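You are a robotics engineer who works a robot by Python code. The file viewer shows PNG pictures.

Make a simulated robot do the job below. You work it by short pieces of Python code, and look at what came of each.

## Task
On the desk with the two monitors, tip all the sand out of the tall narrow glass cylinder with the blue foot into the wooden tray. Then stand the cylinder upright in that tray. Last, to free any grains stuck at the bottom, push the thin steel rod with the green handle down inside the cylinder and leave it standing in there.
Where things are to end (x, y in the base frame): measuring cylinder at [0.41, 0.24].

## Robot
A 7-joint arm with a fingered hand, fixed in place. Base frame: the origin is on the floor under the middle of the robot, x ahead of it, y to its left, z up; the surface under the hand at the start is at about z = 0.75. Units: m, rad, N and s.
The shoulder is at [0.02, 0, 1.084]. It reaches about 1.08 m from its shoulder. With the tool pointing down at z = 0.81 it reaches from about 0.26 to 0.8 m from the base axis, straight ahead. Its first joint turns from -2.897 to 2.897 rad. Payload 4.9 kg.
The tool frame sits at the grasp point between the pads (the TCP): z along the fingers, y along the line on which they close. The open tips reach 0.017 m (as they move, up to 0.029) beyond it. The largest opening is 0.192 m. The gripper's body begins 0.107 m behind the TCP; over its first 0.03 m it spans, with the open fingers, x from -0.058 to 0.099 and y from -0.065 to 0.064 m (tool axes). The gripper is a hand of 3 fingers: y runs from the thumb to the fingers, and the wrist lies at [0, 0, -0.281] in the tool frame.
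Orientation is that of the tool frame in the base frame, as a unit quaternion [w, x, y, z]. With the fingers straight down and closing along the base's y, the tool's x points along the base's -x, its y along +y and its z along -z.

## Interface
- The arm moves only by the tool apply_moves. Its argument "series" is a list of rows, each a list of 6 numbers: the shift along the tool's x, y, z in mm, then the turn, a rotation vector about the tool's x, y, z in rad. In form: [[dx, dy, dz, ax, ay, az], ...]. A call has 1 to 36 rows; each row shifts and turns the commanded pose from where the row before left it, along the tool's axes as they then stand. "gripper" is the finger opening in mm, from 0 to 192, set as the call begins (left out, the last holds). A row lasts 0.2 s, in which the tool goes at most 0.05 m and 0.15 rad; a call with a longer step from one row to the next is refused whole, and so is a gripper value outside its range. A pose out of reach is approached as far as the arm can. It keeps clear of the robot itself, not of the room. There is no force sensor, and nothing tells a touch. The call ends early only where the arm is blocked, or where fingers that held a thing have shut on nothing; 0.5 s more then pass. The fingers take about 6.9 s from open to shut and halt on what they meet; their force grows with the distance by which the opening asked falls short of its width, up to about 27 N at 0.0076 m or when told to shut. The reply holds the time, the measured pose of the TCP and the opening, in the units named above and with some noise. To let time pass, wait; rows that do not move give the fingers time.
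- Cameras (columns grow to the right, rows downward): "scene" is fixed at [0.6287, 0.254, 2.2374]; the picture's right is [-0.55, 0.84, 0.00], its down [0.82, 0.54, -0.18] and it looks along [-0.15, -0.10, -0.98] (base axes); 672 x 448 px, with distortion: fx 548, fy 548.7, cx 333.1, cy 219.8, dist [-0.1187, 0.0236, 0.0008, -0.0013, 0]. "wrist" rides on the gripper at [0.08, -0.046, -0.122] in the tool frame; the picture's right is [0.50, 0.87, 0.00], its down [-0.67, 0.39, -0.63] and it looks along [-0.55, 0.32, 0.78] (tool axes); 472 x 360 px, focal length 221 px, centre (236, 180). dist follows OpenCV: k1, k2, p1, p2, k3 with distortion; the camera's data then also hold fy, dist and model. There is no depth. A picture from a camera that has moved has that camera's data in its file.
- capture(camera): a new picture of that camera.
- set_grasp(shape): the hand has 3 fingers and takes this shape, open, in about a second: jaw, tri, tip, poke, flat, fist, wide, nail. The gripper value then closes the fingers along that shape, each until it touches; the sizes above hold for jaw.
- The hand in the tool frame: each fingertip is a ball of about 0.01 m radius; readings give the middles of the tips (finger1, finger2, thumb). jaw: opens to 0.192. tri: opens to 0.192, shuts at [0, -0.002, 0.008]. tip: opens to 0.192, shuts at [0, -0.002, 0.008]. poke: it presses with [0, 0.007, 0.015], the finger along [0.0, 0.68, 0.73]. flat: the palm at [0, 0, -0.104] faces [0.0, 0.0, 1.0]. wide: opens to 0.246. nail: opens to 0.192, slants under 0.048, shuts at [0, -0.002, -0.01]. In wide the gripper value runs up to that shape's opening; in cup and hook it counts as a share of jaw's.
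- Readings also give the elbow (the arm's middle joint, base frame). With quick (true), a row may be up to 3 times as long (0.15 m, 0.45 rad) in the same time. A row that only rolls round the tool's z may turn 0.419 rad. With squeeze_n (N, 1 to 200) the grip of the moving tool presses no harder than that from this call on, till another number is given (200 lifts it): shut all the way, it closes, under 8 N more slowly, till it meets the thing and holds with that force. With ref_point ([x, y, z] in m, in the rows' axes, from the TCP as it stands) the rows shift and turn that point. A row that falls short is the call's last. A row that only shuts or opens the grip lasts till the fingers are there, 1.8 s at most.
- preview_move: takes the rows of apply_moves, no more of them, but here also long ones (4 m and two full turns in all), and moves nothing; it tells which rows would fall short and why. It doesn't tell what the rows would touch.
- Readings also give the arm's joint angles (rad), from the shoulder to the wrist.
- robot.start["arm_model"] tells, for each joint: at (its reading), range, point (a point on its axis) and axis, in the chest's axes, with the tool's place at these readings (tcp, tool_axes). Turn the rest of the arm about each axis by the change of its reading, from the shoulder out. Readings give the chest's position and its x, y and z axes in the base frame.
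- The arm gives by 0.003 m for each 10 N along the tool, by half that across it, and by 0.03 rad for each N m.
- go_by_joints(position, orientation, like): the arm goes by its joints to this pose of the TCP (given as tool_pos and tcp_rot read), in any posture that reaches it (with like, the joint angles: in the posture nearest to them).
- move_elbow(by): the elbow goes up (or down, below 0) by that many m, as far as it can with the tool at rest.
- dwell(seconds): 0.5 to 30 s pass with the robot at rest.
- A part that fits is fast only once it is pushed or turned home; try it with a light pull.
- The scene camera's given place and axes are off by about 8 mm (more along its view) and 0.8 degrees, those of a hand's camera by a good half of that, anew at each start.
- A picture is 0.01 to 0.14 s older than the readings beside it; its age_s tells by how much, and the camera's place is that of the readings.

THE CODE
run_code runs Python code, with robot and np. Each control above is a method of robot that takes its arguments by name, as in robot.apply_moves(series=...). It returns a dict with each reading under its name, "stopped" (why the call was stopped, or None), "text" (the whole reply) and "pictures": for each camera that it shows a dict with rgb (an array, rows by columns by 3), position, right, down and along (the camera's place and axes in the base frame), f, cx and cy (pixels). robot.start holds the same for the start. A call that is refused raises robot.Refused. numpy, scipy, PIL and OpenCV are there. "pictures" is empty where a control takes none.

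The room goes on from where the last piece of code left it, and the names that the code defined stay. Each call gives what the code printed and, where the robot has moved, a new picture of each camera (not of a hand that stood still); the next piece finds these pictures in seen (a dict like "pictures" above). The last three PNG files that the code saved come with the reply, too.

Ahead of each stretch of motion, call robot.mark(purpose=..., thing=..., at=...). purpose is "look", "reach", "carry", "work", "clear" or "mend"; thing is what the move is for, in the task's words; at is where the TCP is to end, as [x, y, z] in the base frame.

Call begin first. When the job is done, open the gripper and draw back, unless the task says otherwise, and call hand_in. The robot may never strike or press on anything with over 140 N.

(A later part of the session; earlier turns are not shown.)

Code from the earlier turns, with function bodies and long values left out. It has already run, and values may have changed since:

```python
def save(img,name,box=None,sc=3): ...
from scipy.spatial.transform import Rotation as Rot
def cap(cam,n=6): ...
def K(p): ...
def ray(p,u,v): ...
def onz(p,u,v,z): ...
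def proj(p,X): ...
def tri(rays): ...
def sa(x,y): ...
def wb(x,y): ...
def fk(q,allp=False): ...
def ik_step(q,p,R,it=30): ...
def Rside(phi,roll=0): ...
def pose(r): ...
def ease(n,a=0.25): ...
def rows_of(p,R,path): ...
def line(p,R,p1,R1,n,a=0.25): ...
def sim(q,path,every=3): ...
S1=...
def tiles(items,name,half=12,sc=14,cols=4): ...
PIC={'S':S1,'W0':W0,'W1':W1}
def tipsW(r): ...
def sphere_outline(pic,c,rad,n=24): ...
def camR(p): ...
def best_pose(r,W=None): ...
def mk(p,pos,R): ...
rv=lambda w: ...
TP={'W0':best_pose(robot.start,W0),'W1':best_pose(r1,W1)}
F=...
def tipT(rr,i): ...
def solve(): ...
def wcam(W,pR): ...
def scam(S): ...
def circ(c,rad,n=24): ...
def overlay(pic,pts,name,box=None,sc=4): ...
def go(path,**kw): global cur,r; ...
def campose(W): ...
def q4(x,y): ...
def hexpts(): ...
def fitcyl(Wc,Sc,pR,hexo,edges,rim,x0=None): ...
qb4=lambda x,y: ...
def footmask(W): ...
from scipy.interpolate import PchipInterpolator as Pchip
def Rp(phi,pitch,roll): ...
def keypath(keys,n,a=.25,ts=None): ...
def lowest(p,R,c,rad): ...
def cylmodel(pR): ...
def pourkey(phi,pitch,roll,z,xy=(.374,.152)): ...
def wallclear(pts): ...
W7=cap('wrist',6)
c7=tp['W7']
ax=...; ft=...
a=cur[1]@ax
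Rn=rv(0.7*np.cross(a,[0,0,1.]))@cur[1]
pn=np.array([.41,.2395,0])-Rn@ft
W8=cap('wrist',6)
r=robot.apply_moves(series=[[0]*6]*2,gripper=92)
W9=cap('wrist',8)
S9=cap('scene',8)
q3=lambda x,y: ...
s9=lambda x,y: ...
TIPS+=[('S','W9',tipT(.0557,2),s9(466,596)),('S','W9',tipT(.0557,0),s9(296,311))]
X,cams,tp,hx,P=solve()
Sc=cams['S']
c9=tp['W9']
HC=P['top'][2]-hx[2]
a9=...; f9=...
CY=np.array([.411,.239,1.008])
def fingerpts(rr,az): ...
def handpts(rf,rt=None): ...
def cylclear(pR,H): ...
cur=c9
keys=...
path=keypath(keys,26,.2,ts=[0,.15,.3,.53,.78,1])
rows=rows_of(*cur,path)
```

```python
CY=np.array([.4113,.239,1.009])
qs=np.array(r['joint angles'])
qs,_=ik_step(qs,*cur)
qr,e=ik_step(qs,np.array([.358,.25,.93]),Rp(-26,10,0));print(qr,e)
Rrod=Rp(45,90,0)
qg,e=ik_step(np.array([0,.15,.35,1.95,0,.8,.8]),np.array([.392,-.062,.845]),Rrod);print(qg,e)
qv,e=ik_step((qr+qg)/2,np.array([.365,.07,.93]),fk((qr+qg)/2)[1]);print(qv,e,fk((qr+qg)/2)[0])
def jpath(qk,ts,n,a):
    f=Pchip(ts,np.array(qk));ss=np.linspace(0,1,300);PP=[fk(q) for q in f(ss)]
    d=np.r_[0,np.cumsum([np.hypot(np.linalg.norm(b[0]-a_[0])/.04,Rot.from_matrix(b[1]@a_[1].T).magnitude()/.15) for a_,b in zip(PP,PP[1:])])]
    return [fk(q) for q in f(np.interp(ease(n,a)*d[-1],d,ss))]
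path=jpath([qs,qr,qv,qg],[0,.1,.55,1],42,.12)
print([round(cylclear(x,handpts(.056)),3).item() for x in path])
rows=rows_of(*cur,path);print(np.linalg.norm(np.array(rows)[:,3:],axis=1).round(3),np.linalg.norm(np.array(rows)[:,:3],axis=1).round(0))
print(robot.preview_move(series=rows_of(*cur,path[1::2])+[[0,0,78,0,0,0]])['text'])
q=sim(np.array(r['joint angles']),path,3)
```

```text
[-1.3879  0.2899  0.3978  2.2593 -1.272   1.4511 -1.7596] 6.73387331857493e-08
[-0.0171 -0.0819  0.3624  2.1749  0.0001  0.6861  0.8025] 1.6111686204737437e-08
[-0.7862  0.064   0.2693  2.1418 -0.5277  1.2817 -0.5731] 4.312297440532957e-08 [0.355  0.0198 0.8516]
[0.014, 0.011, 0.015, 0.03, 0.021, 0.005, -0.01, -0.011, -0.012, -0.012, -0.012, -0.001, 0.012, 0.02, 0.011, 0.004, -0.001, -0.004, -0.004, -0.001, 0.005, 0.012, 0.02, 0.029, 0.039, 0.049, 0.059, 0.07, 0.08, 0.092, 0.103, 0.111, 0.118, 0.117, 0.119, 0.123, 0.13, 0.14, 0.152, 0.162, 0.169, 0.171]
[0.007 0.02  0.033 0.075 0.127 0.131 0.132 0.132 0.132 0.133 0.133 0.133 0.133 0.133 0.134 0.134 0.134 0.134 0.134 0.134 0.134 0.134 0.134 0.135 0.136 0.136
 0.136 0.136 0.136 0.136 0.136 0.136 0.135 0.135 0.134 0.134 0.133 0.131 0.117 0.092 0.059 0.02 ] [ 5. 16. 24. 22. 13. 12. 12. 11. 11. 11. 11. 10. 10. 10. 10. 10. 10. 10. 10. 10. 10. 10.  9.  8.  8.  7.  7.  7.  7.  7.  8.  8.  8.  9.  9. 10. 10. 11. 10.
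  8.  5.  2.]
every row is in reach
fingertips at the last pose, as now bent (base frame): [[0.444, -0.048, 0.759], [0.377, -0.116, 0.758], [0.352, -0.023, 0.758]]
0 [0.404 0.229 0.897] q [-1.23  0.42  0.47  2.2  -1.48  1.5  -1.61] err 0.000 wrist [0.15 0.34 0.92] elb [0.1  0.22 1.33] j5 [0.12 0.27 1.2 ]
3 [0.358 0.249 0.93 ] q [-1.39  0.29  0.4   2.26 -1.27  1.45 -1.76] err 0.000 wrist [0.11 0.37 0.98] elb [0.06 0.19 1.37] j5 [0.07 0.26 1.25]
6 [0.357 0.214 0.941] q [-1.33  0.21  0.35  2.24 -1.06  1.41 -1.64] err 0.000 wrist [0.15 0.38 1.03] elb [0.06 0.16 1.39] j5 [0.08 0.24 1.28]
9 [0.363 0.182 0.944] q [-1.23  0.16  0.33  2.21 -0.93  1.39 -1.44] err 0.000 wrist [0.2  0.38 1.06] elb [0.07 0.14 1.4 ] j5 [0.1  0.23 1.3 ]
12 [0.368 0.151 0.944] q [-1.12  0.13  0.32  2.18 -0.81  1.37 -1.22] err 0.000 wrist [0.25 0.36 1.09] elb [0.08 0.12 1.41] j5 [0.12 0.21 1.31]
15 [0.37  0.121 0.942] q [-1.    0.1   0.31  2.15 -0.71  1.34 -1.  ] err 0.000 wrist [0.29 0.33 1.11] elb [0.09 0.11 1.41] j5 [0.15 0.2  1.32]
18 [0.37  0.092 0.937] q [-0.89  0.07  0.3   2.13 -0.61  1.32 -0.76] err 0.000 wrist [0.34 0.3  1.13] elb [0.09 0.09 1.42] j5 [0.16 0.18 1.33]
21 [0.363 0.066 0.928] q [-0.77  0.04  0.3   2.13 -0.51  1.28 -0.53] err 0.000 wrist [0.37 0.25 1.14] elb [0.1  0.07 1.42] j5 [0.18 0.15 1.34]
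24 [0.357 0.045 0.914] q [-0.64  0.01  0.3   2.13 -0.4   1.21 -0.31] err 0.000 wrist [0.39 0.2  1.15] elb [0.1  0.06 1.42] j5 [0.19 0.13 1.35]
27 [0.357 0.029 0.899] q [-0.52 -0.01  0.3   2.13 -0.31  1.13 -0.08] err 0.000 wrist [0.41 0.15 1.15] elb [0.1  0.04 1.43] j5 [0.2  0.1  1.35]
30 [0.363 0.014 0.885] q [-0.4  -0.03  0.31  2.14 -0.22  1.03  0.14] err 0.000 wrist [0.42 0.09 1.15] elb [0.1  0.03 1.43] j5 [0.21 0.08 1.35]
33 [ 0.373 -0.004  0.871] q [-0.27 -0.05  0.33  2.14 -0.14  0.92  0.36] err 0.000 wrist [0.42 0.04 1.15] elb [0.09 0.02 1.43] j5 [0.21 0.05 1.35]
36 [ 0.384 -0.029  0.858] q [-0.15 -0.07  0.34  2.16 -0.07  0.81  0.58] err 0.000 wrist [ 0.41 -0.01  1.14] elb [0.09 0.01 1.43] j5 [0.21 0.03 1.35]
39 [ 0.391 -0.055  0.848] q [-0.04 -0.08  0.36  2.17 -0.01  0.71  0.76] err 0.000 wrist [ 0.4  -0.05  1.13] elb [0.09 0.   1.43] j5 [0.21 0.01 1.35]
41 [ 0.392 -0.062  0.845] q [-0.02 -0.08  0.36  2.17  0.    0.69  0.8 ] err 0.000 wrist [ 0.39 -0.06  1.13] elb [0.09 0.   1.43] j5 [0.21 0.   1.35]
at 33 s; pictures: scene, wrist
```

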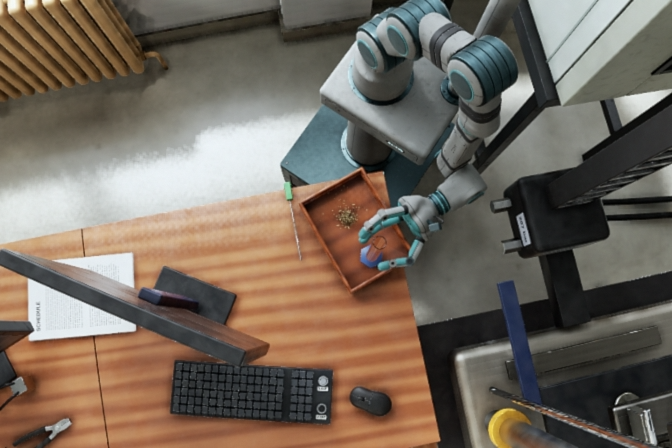

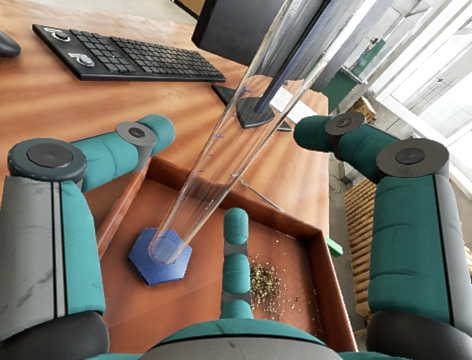

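```python
path1=keypath([[*cur[0],-24,4,0.6],[.368,.243,.94,-25,7,0],[.352,.248,1.015,-30,14,6]],8,.4)
print([round(cylclear(x,handpts(.056)),3).item() for x in path1])
qr=sim(qs,path1,4)
qv,e=ik_step((qr+qg)/2,np.array([.36,.05,1.0]),fk((qr+qg)/2)[1]);print(qv,e,fk((qr+qg)/2)[0])
path2=jpath([qr,qv,qg],[0,.5,1],36,.07)
print([round(cylclear(x,handpts(.056)),3).item() for x in path2])
rows=rows_of(*path1[-1],path2);print(np.linalg.norm(np.array(rows)[:,3:],axis=1).round(3))
print(robot.preview_move(series=rows_of(*cur,path1+path2[1::2])+[[0,0,78,0,0,0]])['text'])
q=sim(qr,path2,4)
```

```text
[0.015, 0.016, 0.02, 0.025, 0.031, 0.033, 0.033, 0.033]
0 [0.403 0.228 0.897] q [-1.23  0.42  0.47  2.21 -1.49  1.5  -1.61] err 0.000 wrist [0.15 0.34 0.92] elb [0.1  0.22 1.33] j5 [0.11 0.27 1.2 ]
4 [0.36  0.246 0.962] q [-1.38  0.22  0.37  2.3  -1.28  1.48 -1.79] err 0.000 wrist [0.11 0.37 1.01] elb [0.05 0.17 1.39] j5 [0.07 0.24 1.27]
7 [0.352 0.248 1.015] q [-1.4   0.09  0.29  2.31 -1.15  1.5  -1.89] err 0.000 wrist [0.12 0.38 1.08] elb [0.04 0.12 1.42] j5 [0.06 0.21 1.31]
[-0.7397 -0.123   0.1873  2.2161 -0.5034  1.3543 -0.6833] 1.0854950668555257e-07 [0.3598 0.036  0.8877]
[0.028, 0.018, 0.02, 0.027, 0.035, 0.044, 0.043, 0.04, 0.034, 0.027, 0.022, 0.022, 0.028, 0.038, 0.051, 0.066, 0.079, 0.082, 0.086, 0.09, 0.095, 0.1, 0.106, 0.112, 0.116, 0.117, 0.122, 0.131, 0.13, 0.129, 0.132, 0.137, 0.145, 0.156, 0.167, 0.171]
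[0.04  0.106 0.132 0.133 0.134 0.135 0.136 0.136 0.137 0.138 0.138 0.139 0.139 0.139 0.139 0.14  0.139 0.14  0.14  0.14  0.14  0.14  0.14  0.14  0.14  0.14
 0.14  0.139 0.139 0.139 0.138 0.138 0.137 0.137 0.11  0.042]
every row is in reach
fingertips at the last pose, as now bent (base frame): [[0.444, -0.047, 0.759], [0.377, -0.116, 0.758], [0.352, -0.023, 0.758]]
0 [0.354 0.244 1.017] q [-1.39  0.08  0.28  2.31 -1.14  1.5  -1.87] err 0.000 wrist [0.12 0.38 1.09] elb [0.04 0.11 1.42] j5 [0.06 0.21 1.32]
4 [0.37  0.188 1.031] q [-1.24  0.01  0.25  2.28 -0.98  1.49 -1.62] err 0.000 wrist [0.19 0.37 1.14] elb [0.05 0.08 1.43] j5 [0.08 0.18 1.34]
8 [0.374 0.134 1.032] q [-1.09 -0.06  0.22  2.25 -0.82  1.46 -1.34] err 0.000 wrist [0.25 0.34 1.18] elb [0.05 0.05 1.44] j5 [0.1  0.16 1.36]
12 [0.369 0.089 1.022] q [-0.92 -0.11  0.2   2.23 -0.66  1.41 -1.03] err 0.000 wrist [0.31 0.29 1.21] elb [0.04 0.03 1.44] j5 [0.12 0.13 1.38]
16 [0.361 0.052 1.001] q [-0.75 -0.13  0.2   2.21 -0.51  1.36 -0.7 ] err 0.000 wrist [0.35 0.23 1.22] elb [0.04 0.02 1.44] j5 [0.13 0.11 1.38]
20 [0.355 0.025 0.971] q [-0.58 -0.13  0.22  2.19 -0.37  1.27 -0.36] err 0.000 wrist [0.38 0.16 1.22] elb [0.05 0.02 1.44] j5 [0.15 0.09 1.38]
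24 [0.36  0.007 0.936] q [-0.41 -0.13  0.24  2.19 -0.25  1.13 -0.02] err 0.000 wrist [0.4  0.09 1.2 ] elb [0.05 0.01 1.44] j5 [0.17 0.07 1.38]
28 [ 0.372 -0.014  0.899] q [-0.25 -0.11  0.28  2.18 -0.14  0.96  0.31] err 0.000 wrist [0.41 0.03 1.17] elb [0.07 0.01 1.44] j5 [0.19 0.04 1.37]
32 [ 0.387 -0.042  0.864] q [-0.1  -0.09  0.32  2.18 -0.05  0.78  0.63] err 0.000 wrist [ 0.4  -0.03  1.14] elb [0.08 0.01 1.43] j5 [0.2  0.02 1.36]
35 [ 0.392 -0.062  0.845] q [-0.02 -0.07  0.34  2.19  0.    0.68  0.8 ] err 0.000 wrist [ 0.39 -0.06  1.13] elb [0.09 0.   1.43] j5 [0.21 0.   1.35]
at 33 s; pictures: scene, wrist
```

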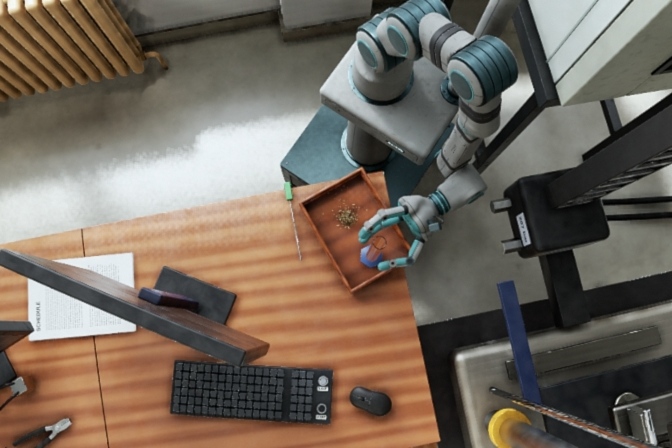

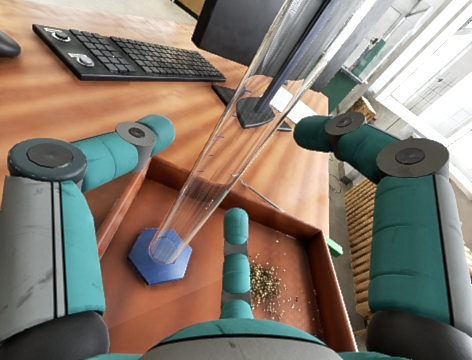

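```python
path1=keypath([[*cur[0],-24,4,0.6],[.368,.243,.95,-25,7,0],[.352,.246,1.04,-31,15,8]],9,.4)
print([round(cylclear(x,handpts(.056)),3).item() for x in path1])
robot.mark(purpose='clear',thing='measuring cylinder standing in the tray',at=[.352,.246,1.04])
go(path1)
W10=cap('wrist',8);S10=cap('scene',8);c10=best_pose(r,W10);r10=r
w=wcam(W10,c10)
cp=np.vstack([circ(CY,.0155),circ([*CY[:2],.7625],.033)])
overlay(w,cp,'a.png',None,3)
tiles([('rim',w,proj(w,CY)[0],proj(w,cp)),('S',S10,proj(Sc,CY)[0],proj(Sc,cp))],'b.png',half=30,sc=12,cols=2)
```

```text
[0.015, 0.016, 0.018, 0.023, 0.028, 0.03, 0.031, 0.039, 0.043]
t: 34.8
tool_pos: [0.3492, 0.2459, 1.0396]
tcp_rot: [0.122, 0.747, -0.263, 0.599]
grip_width: 0.0917
shape: jaw
fingertips: [[0.0477, 0.0269, 0.008], [-0.0475, 0.0281, 0.0085], [0.0006, -0.0557, 0.0086]]
joint angles: [-1.4, 0.035, 0.267, 2.316, -1.127, 1.525, -1.92]
elbow: [0.0367, 0.0961, 1.4278]
joints allow a turn about the tool's z of: [4.887, -1.047]
chest position: [-0.0003, 0.0001, 1.0834]
chest axes: [[1.0, 0.0, 0.0], [0.0, 1.0, -0.0001], [0.0, 0.0001, 1.0]]
aim [0.352 0.246 1.04 ] meas [0.3494 0.2458 1.0398] rot err [-0.0048 -0.0033  0.0023]
at 35 s; pictures: scene, wrist, a.png, b.png
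```

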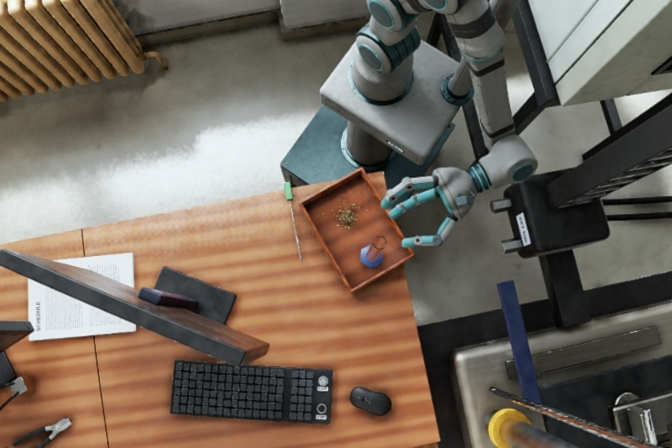

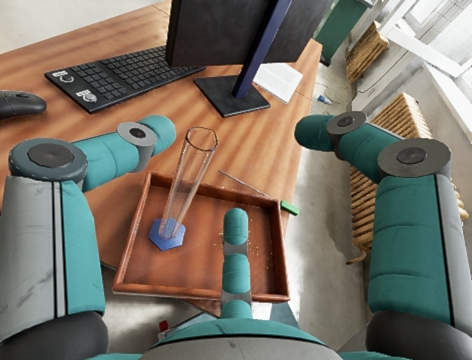

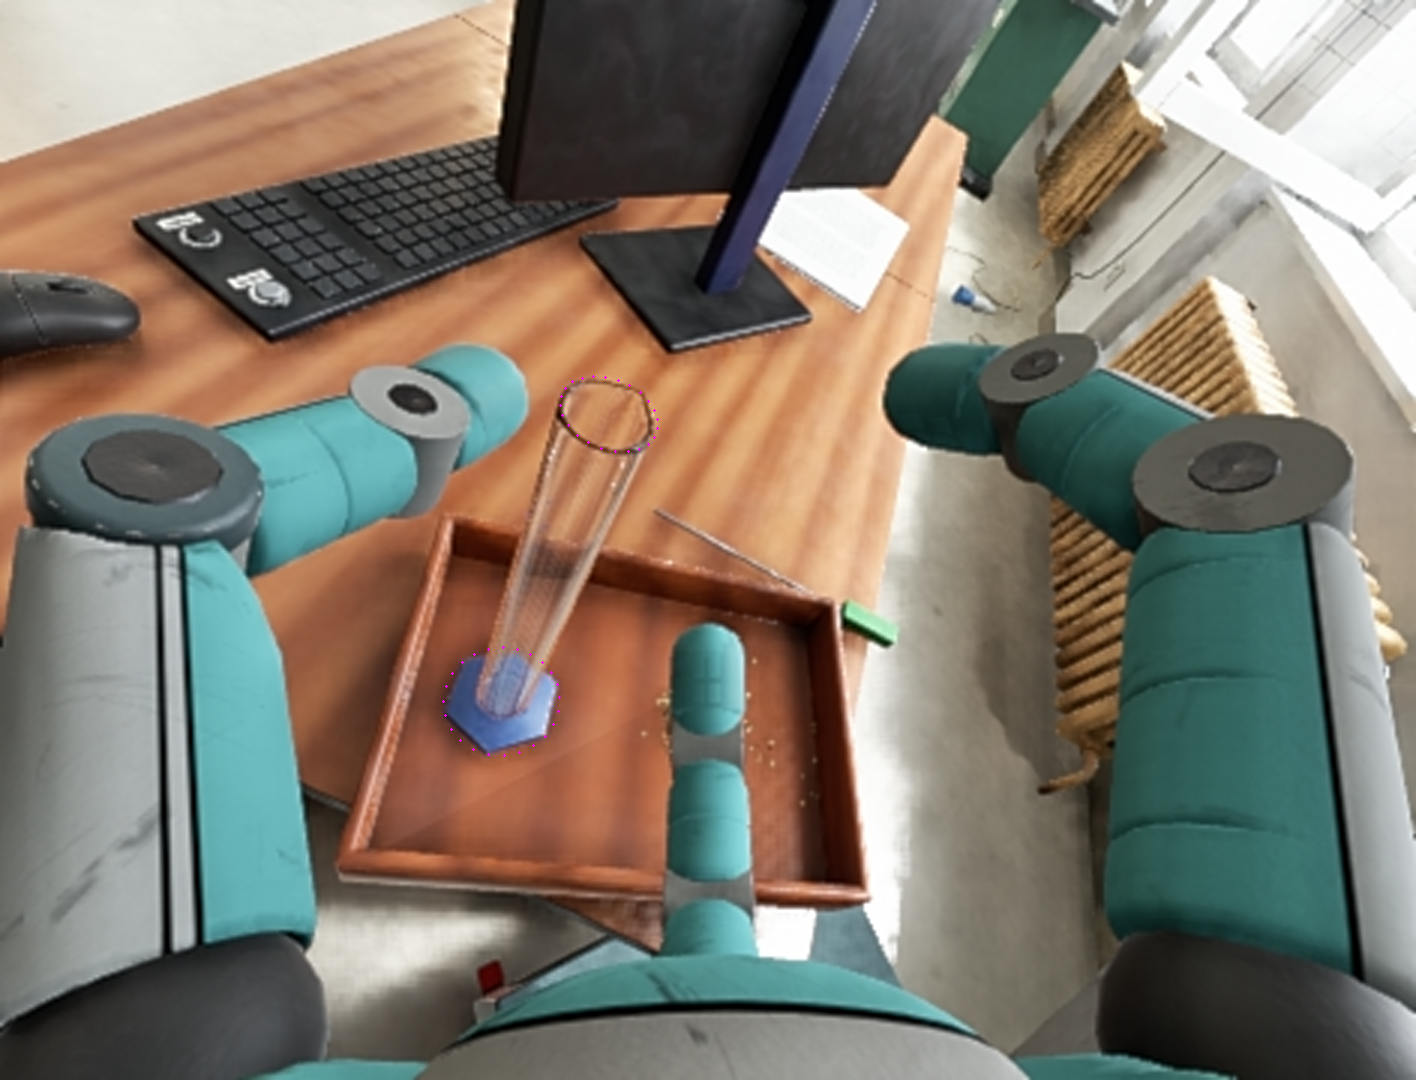

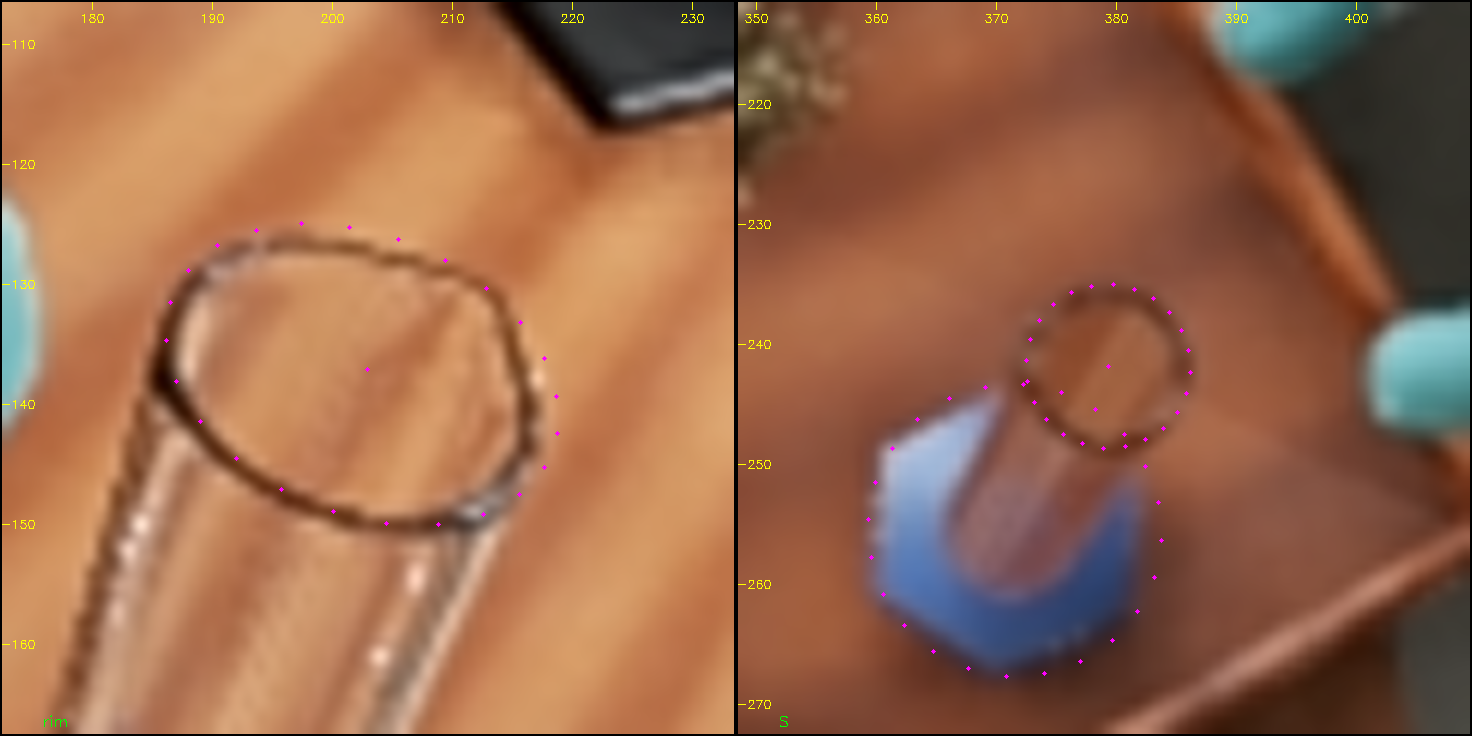

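```python
cur=c10
qr,_=ik_step(np.array(r['joint angles']),*cur)
qg,e=ik_step(qg,np.array([.395,-.064,.825]),Rrod)
qv,e=ik_step((qr+qg)/2,np.array([.36,.045,1.005]),fk((qr+qg)/2)[1])
path2=jpath([qr,qv,qg],[0,.5,1],36,.08)
cl=[round(cylclear(x,handpts(.056)),3).item() for x in path2];print(cl)
rows=np.array(rows_of(*cur,path2));print(np.linalg.norm(rows[:,3:],axis=1).max(),[x[0].round(3) for x in path2[-8:]])
assert min(cl)>.025
robot.mark(purpose='reach',thing='thin steel rod with the green handle',at=[.395,-.064,.77])
go(path2,gripper=68)
W11=cap('wrist',8);S11=cap('scene',8);c11=best_pose(r,W11);r11=r
save(W11['rgb'],'a.png',None,3)
tiles([('W10 handle',W10,(289,207))],'b.png',half=18,sc=16,cols=1)
```

```text
[0.041, 0.038, 0.042, 0.046, 0.047, 0.049, 0.048, 0.045, 0.038, 0.032, 0.03, 0.032, 0.038, 0.049, 0.062, 0.076, 0.089, 0.093, 0.096, 0.1, 0.104, 0.108, 0.113, 0.117, 0.116, 0.119, 0.125, 0.134, 0.131, 0.131, 0.134, 0.14, 0.149, 0.16, 0.17, 0.174]
0.1416468924846418 [array([ 0.38 , -0.017,  0.891]), array([ 0.383, -0.023,  0.88 ]), array([ 0.386, -0.03 ,  0.869]), array([ 0.389, -0.038,  0.858]), array([ 0.392, -0.046,  0.847]), array([ 0.394, -0.055,  0.836]), array([ 0.395, -0.061,  0.828]), array([ 0.395, -0.064,  0.825])]
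t: 42.5
tool_pos: [0.3973, -0.0629, 0.8207]
tcp_rot: [0.0, 0.924, 0.382, 0.001]
grip_width: 0.0694
shape: jaw
fingertips: [[0.0378, 0.0224, 0.008], [-0.038, 0.0222, 0.0069], [0.0009, -0.0445, 0.0063]]
joint angles: [-0.014, 0.002, 0.333, 2.183, 0.002, 0.621, 0.796]
elbow: [0.1164, -0.0025, 1.4225]
joints allow a turn about the tool's z of: [2.094, -3.665]
chest position: [-0.0003, -0.0, 1.0834]
chest axes: [[1.0, 0.0, 0.0], [0.0, 1.0, 0.0], [0.0, 0.0, 1.0]]
aim [ 0.395 -0.064  0.825] meas [ 0.3971 -0.0628  0.8216] rot err [ 0.001  -0.0022  0.0002]
at 42 s; pictures: scene, wrist, a.png, b.png
```

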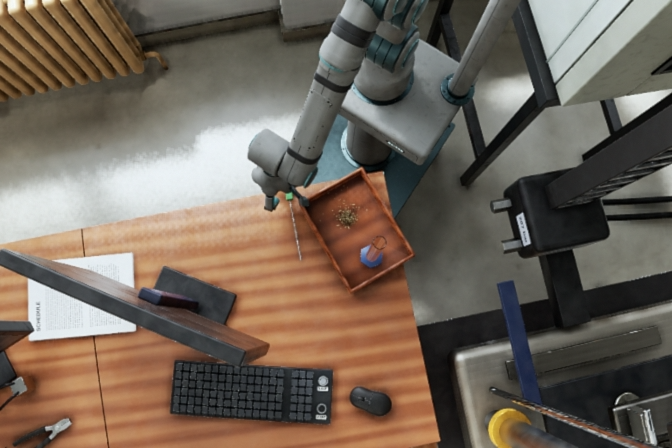

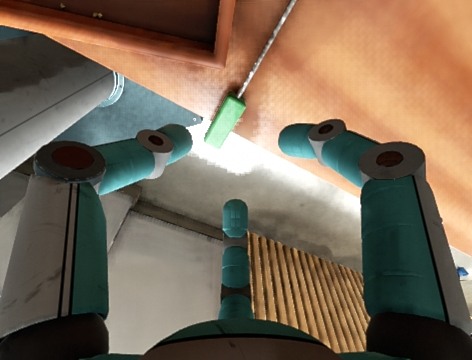

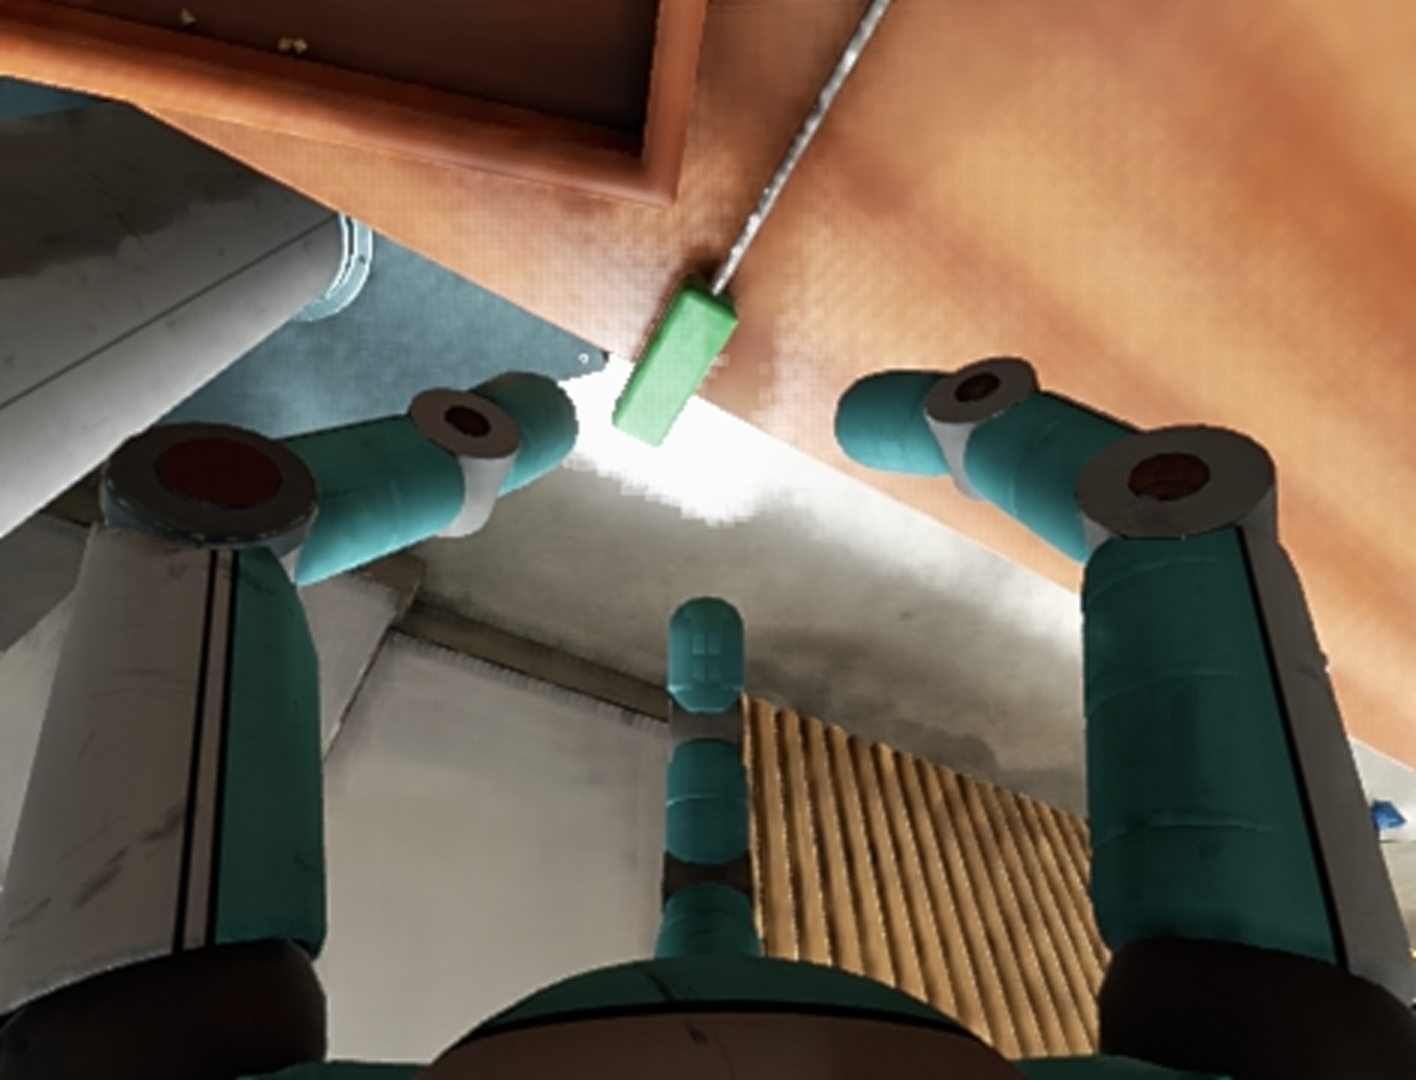

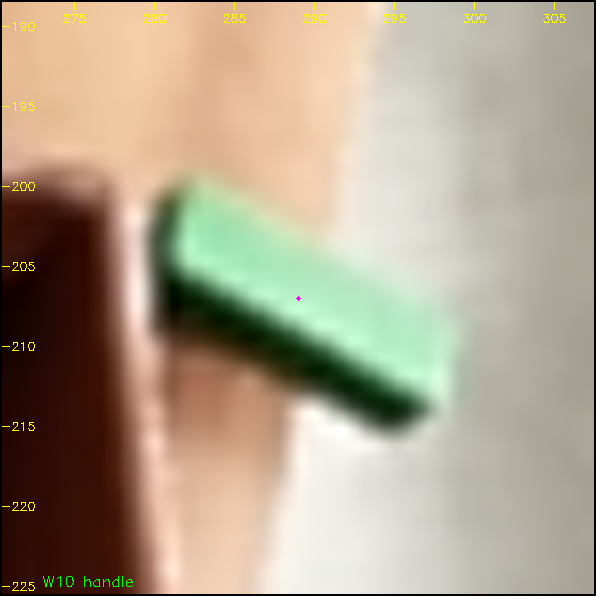

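```python
PIC['W10']=W10;TP['W10']=c10;PIC['W11']=W11;TP['W11']=c11
F['kbdfar']['W10']=q3(133,217);F['knob2']['W10']=q3(200,235);F['trayA']['W10']=q3(442,514);F['trayB']['W10']=q3(334,866);F['trayC']['W10']=(277.3,199.2);F['rodtip']['W10']=q3(655,511)
F['trayC']['W11']=q3(675,208);F['monbase']['W10']=(222.8,116)
F['rim2']={'S':(379.4,242.2),'W10':(201.6,137.9)}
X,cams,tp,hx,P=solve();Sc=cams['S'];c11=tp['W11'];print(c11[0],TP['W11'][0])
def boxpts(E,az,L,Wd,H,z0=.75):
    d=np.array([np.cos(az),np.sin(az),0]);l=np.array([-d[1],d[0],0]);E=np.array([*E,z0])
    return np.array([E+d*a*L+l*b*Wd/2+[0,0,c*H] for a in (0,1) for b in (-1,1) for c in (0,1)])
bp=boxpts([.3735,-.069],np.radians(45),.05,.018,.014)
tiles([(n,cams[n] if n!='S' else S1,proj(cams[n],bp.mean(0))[0],proj(cams[n],bp)) for n in ('W11',)],'a.png',half=34,sc=13,cols=1)
tiles([(n,cams[n] if n!='S' else S1,proj(cams[n],bp.mean(0))[0],proj(cams[n],bp)) for n in ('W10','S','W0')],'b.png',half=16,sc=14,cols=3)
```

```text
rms 0.6606670808826948 mount [ 0.0004 -0.0012 -0.0007  0.0048  0.0081  0.0029] scene [-0.0055 -0.0018 -0.0085  0.0056  0.0006 -0.0126]
hex [ 0.6532  0.3319  0.7538  0.0329 -1.0978] sd [0.0012 0.0005 0.0013 0.0003 0.0071]
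trayA [0.5267 0.2484 0.793 ]
rodtip [0.5284 0.0867 0.7579]
monbase [ 0.7002 -0.0008  0.7598]
knob2 [0.8161 0.3508 0.7666]
kbdfar [0.8376 0.3913 0.7609]
kbdleft [ 0.9362 -0.0361  0.7616]
trayB [0.3496 0.3351 0.7863]
trayC [ 0.4064 -0.0029  0.7915]
deskc [0.7156 0.6579 0.7503]
top [0.6524 0.3322 1.0001]
rim2 [0.4117 0.2397 1.0077]
[ 0.3974 -0.0626  0.8217] [ 0.3976 -0.0625  0.8217]
at 42 s; pictures: a.png, b.png
```

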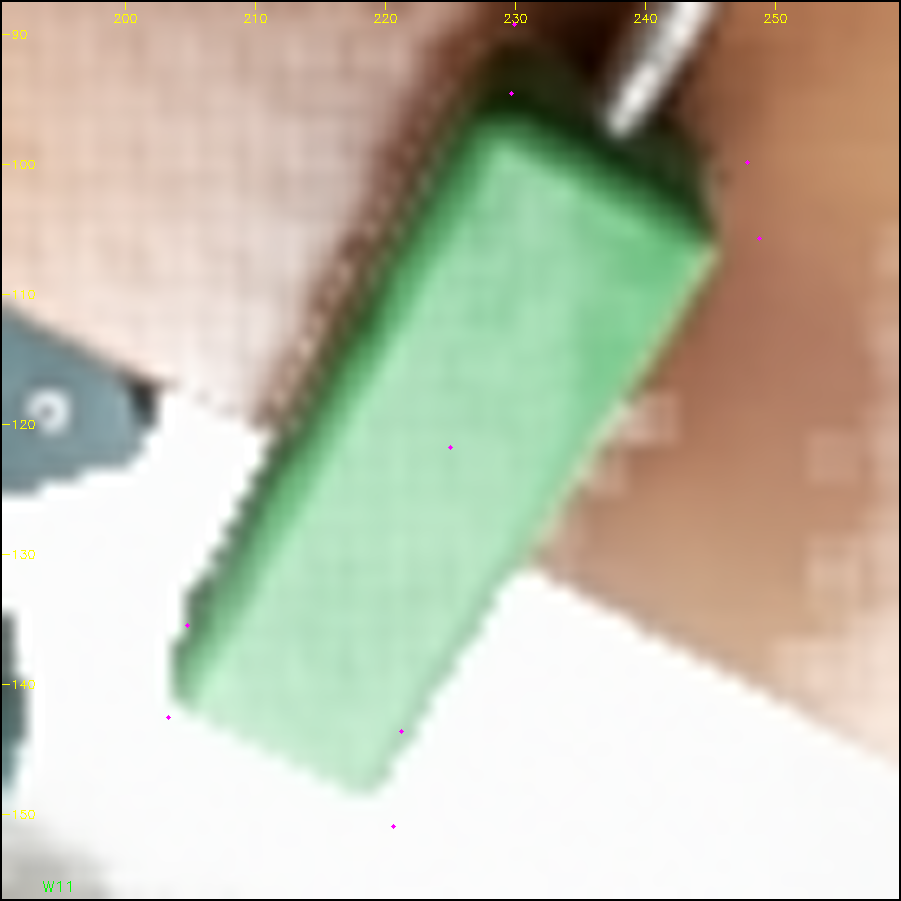

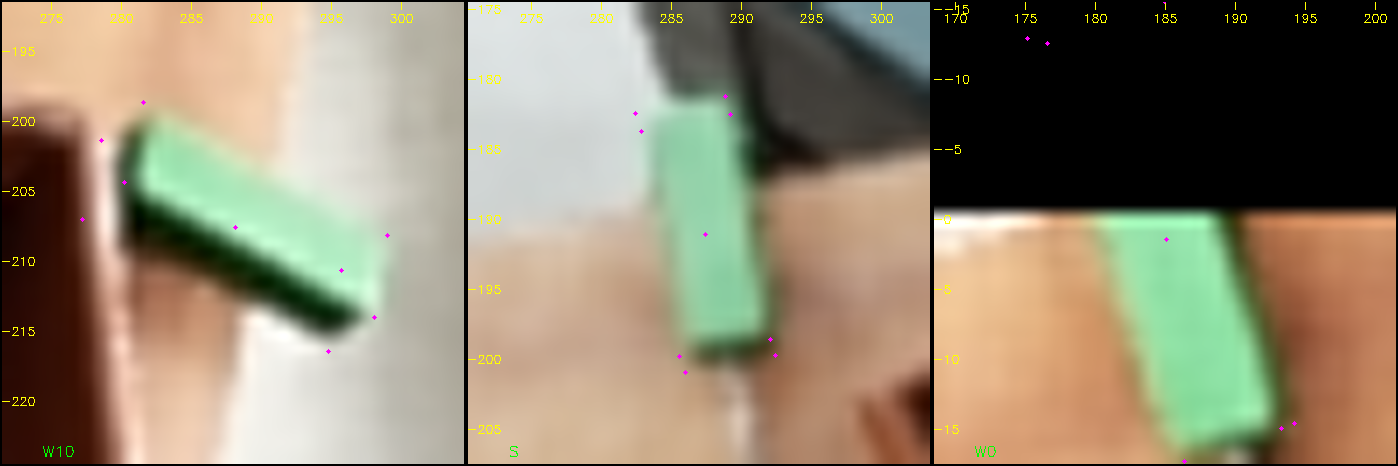

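```python
w=cams['W11']
cs=np.array([onz(w,*uv,.7645) for uv in [(227,95.5),(246,106),(203,141.5),(219.5,149.5)]])
E=cs[2:].mean(0);J=cs[:2].mean(0);a=onz(w,238,97,.7573);b=onz(w,293,0,.7573)
print(E,J,np.linalg.norm(J-E),np.linalg.norm(cs[0]-cs[1]),a,np.degrees(np.arctan2(*(b-a)[1::-1])),np.degrees(np.arctan2(*(P['rodtip']-E)[1::-1])))
Rg2=Rp(45,90,0)
pg2=E+Rg2@np.array([.022,.0095,0]);pg2[2]=.7675;print(pg2)
cur=c11
path=line(*cur,pg2,Rg2,8,.5)
go(path,gripper=58)
W12=cap('wrist',8);c12=best_pose(r,W12);print(c12[0],campose(W12)[0],c12[1].T@(E-c12[0]))
bp=boxpts(E[:2],np.radians(45),.048,.018,.0145)
overlay(wcam(W12,c12),bp,'a.png',(150,70,330,240),6)
```

```text
[ 0.3734 -0.0673  0.7645] [ 0.4066 -0.0334  0.7645] 0.04743783261784261 0.017645684691675725 [ 0.408  -0.033   0.7573] 45.4601191403044 44.82781333263436
[ 0.3957 -0.0585  0.7675]
t: 44.5
tool_pos: [0.3943, -0.0597, 0.7682]
tcp_rot: [-0.001, 0.924, 0.382, 0.0]
grip_width: 0.0561
shape: jaw
fingertips: [[0.0332, 0.0189, 0.0082], [-0.0325, 0.0191, 0.0078], [0.0001, -0.0396, 0.0069]]
joint angles: [-0.021, 0.099, 0.4, 2.152, 0.005, 0.489, 0.803]
elbow: [0.1575, 0.0029, 1.402]
joints allow a turn about the tool's z of: [2.094, -3.665]
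chest position: [-0.0003, -0.0, 1.0834]
chest axes: [[1.0, 0.0, 0.0], [0.0, 1.0, 0.0], [0.0, 0.0, 1.0]]
aim [ 0.3957 -0.0585  0.7675] meas [ 0.3942 -0.0598  0.7689] rot err [ 0.0021 -0.0003 -0.0012]
[ 0.3943 -0.0597  0.7693] [ 0.3945 -0.0596  0.7703] [-0.0201 -0.0094  0.0048]
at 45 s; pictures: scene, wrist, a.png
```

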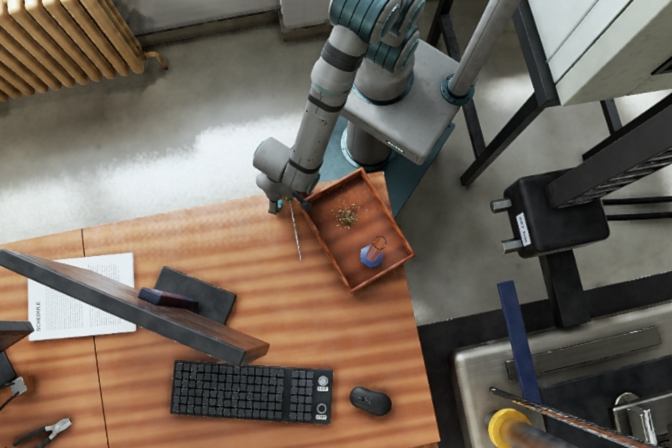

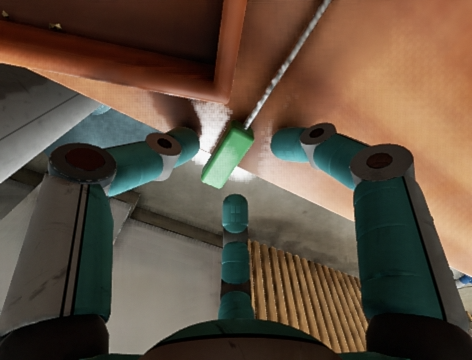

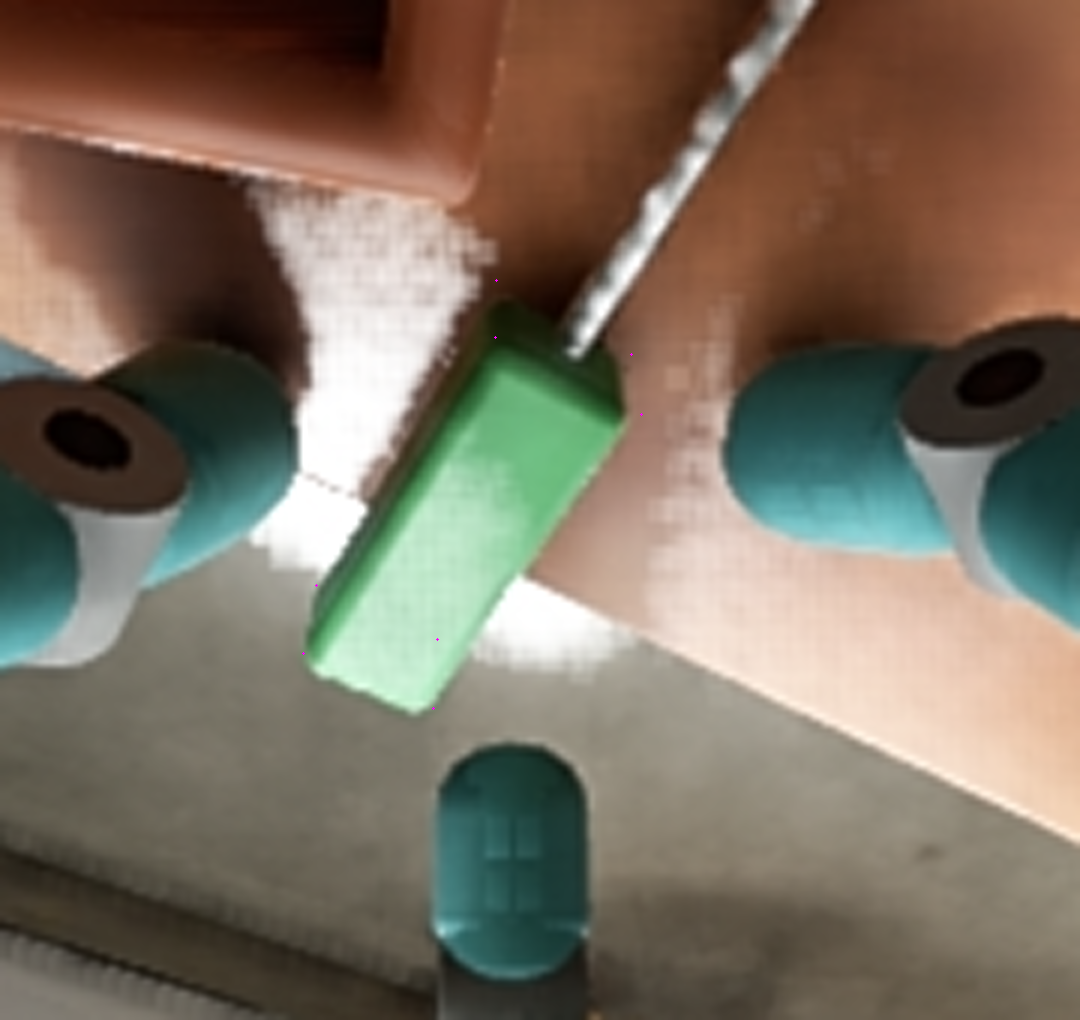

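```python
r=robot.apply_moves(series=[[1.5,0,1.3,0,0,0]]+[[0]*6]*7,gripper=0,squeeze_n=10);print(r['text'])
W13=cap('wrist',6);c13=best_pose(r,W13);print(c13[0])
overlay(wcam(W13,c13),bp,'a.png',(150,70,330,240),6)
```

```text
t: 46.6
tool_pos: [0.3959, -0.0565, 0.7683]
tcp_rot: [-0.001, 0.924, 0.382, 0.002]
grip_width: 0.023
shape: jaw
fingertips: [[0.0131, 0.0094, 0.0056], [-0.0118, 0.01, 0.0059], [0.0008, -0.0232, 0.0081]]
joint angles: [-0.026, 0.101, 0.4, 2.149, 0.01, 0.489, 0.805]
elbow: [0.1606, 0.0051, 1.4024]
joints allow a turn about the tool's z of: [2.094, -3.84]
chest position: [-0.0003, 0.0001, 1.0834]
chest axes: [[1.0, 0.0, 0.0], [0.0, 1.0, -0.0001], [0.0, 0.0001, 1.0]]
[ 0.396  -0.057   0.7691]
at 47 s; pictures: scene, wrist, a.png
```

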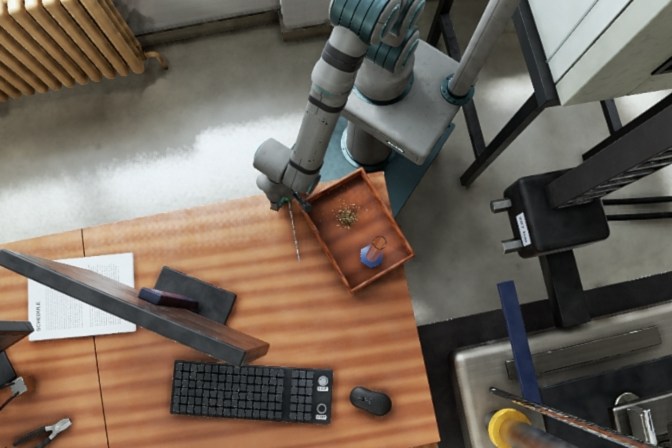

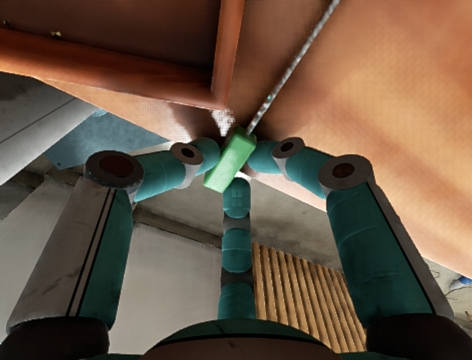

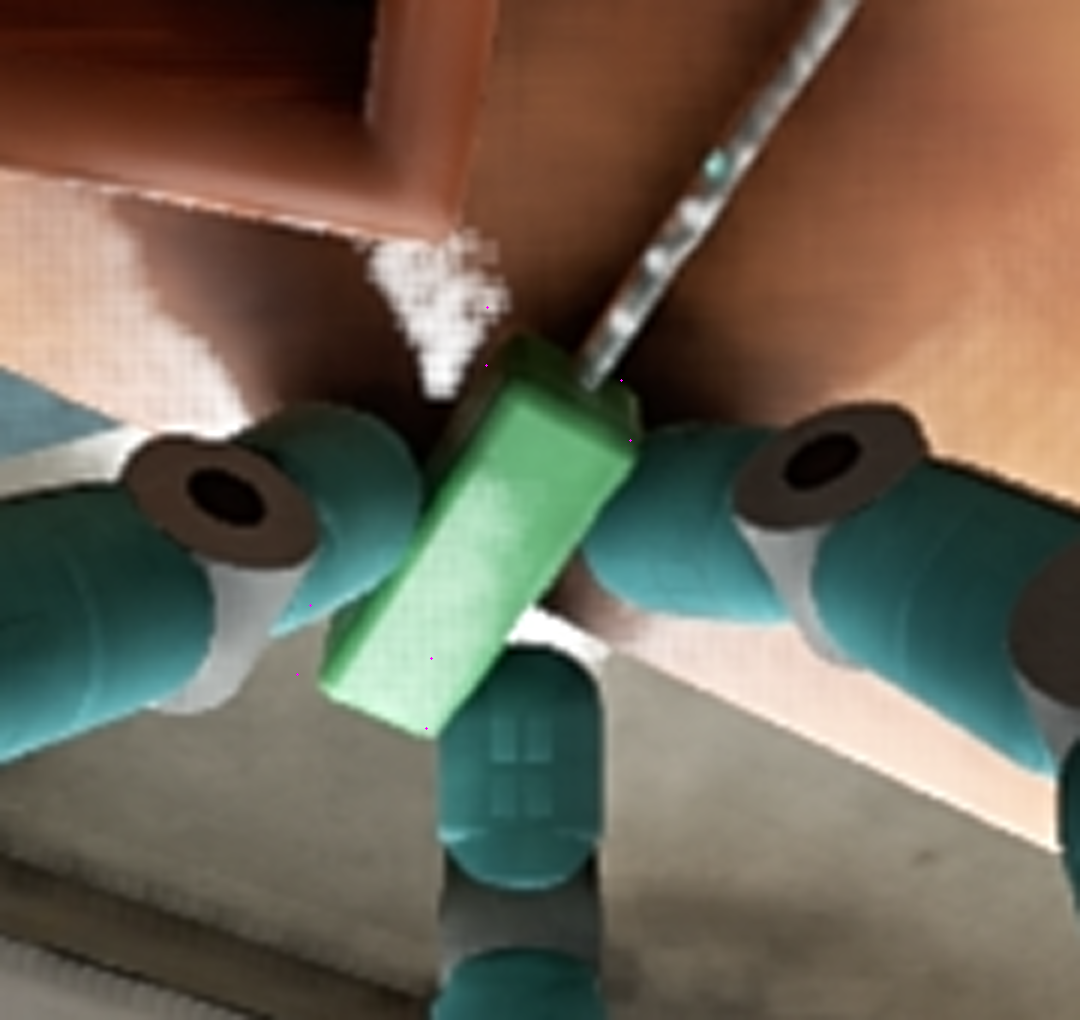

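```python
cur=c13
robot.mark(purpose='carry',thing='thin steel rod with the green handle',at=[.41,.245,1.225])
go([cur]+line(*cur,cur[0]+[.002,-.002,.06],Rg2,7,.45))
W14=cap('wrist',8);S14=cap('scene',6);c14=best_pose(r,W14)
save(np.hstack([W13['rgb'][0:240,150:360],W14['rgb'][0:240,150:360]]),'a.png',None,4)
save(S14['rgb'],'b.png',(250,160,340,280),7)
```

```text
t: 48.5
tool_pos: [0.3962, -0.0588, 0.8291]
tcp_rot: [0.001, 0.924, 0.383, -0.002]
grip_width: 0.0222
shape: jaw
fingertips: [[0.0095, 0.0083, 0.0052], [-0.0096, 0.0075, 0.0037], [-0.0001, -0.0239, 0.0084]]
joint angles: [-0.028, -0.01, 0.333, 2.182, -0.005, 0.641, 0.817]
elbow: [0.1131, 0.0017, 1.4251]
joints allow a turn about the tool's z of: [2.094, -3.84]
chest position: [-0.0003, -0.0, 1.0834]
chest axes: [[1.0, 0.0, 0.0], [0.0, 1.0, 0.0], [0.0, 0.0, 1.0]]
aim [ 0.398  -0.059   0.8291] meas [ 0.3962 -0.0588  0.8283] rot err [-0.0033  0.0037  0.0005]
at 49 s; pictures: scene, wrist, a.png, b.png
```

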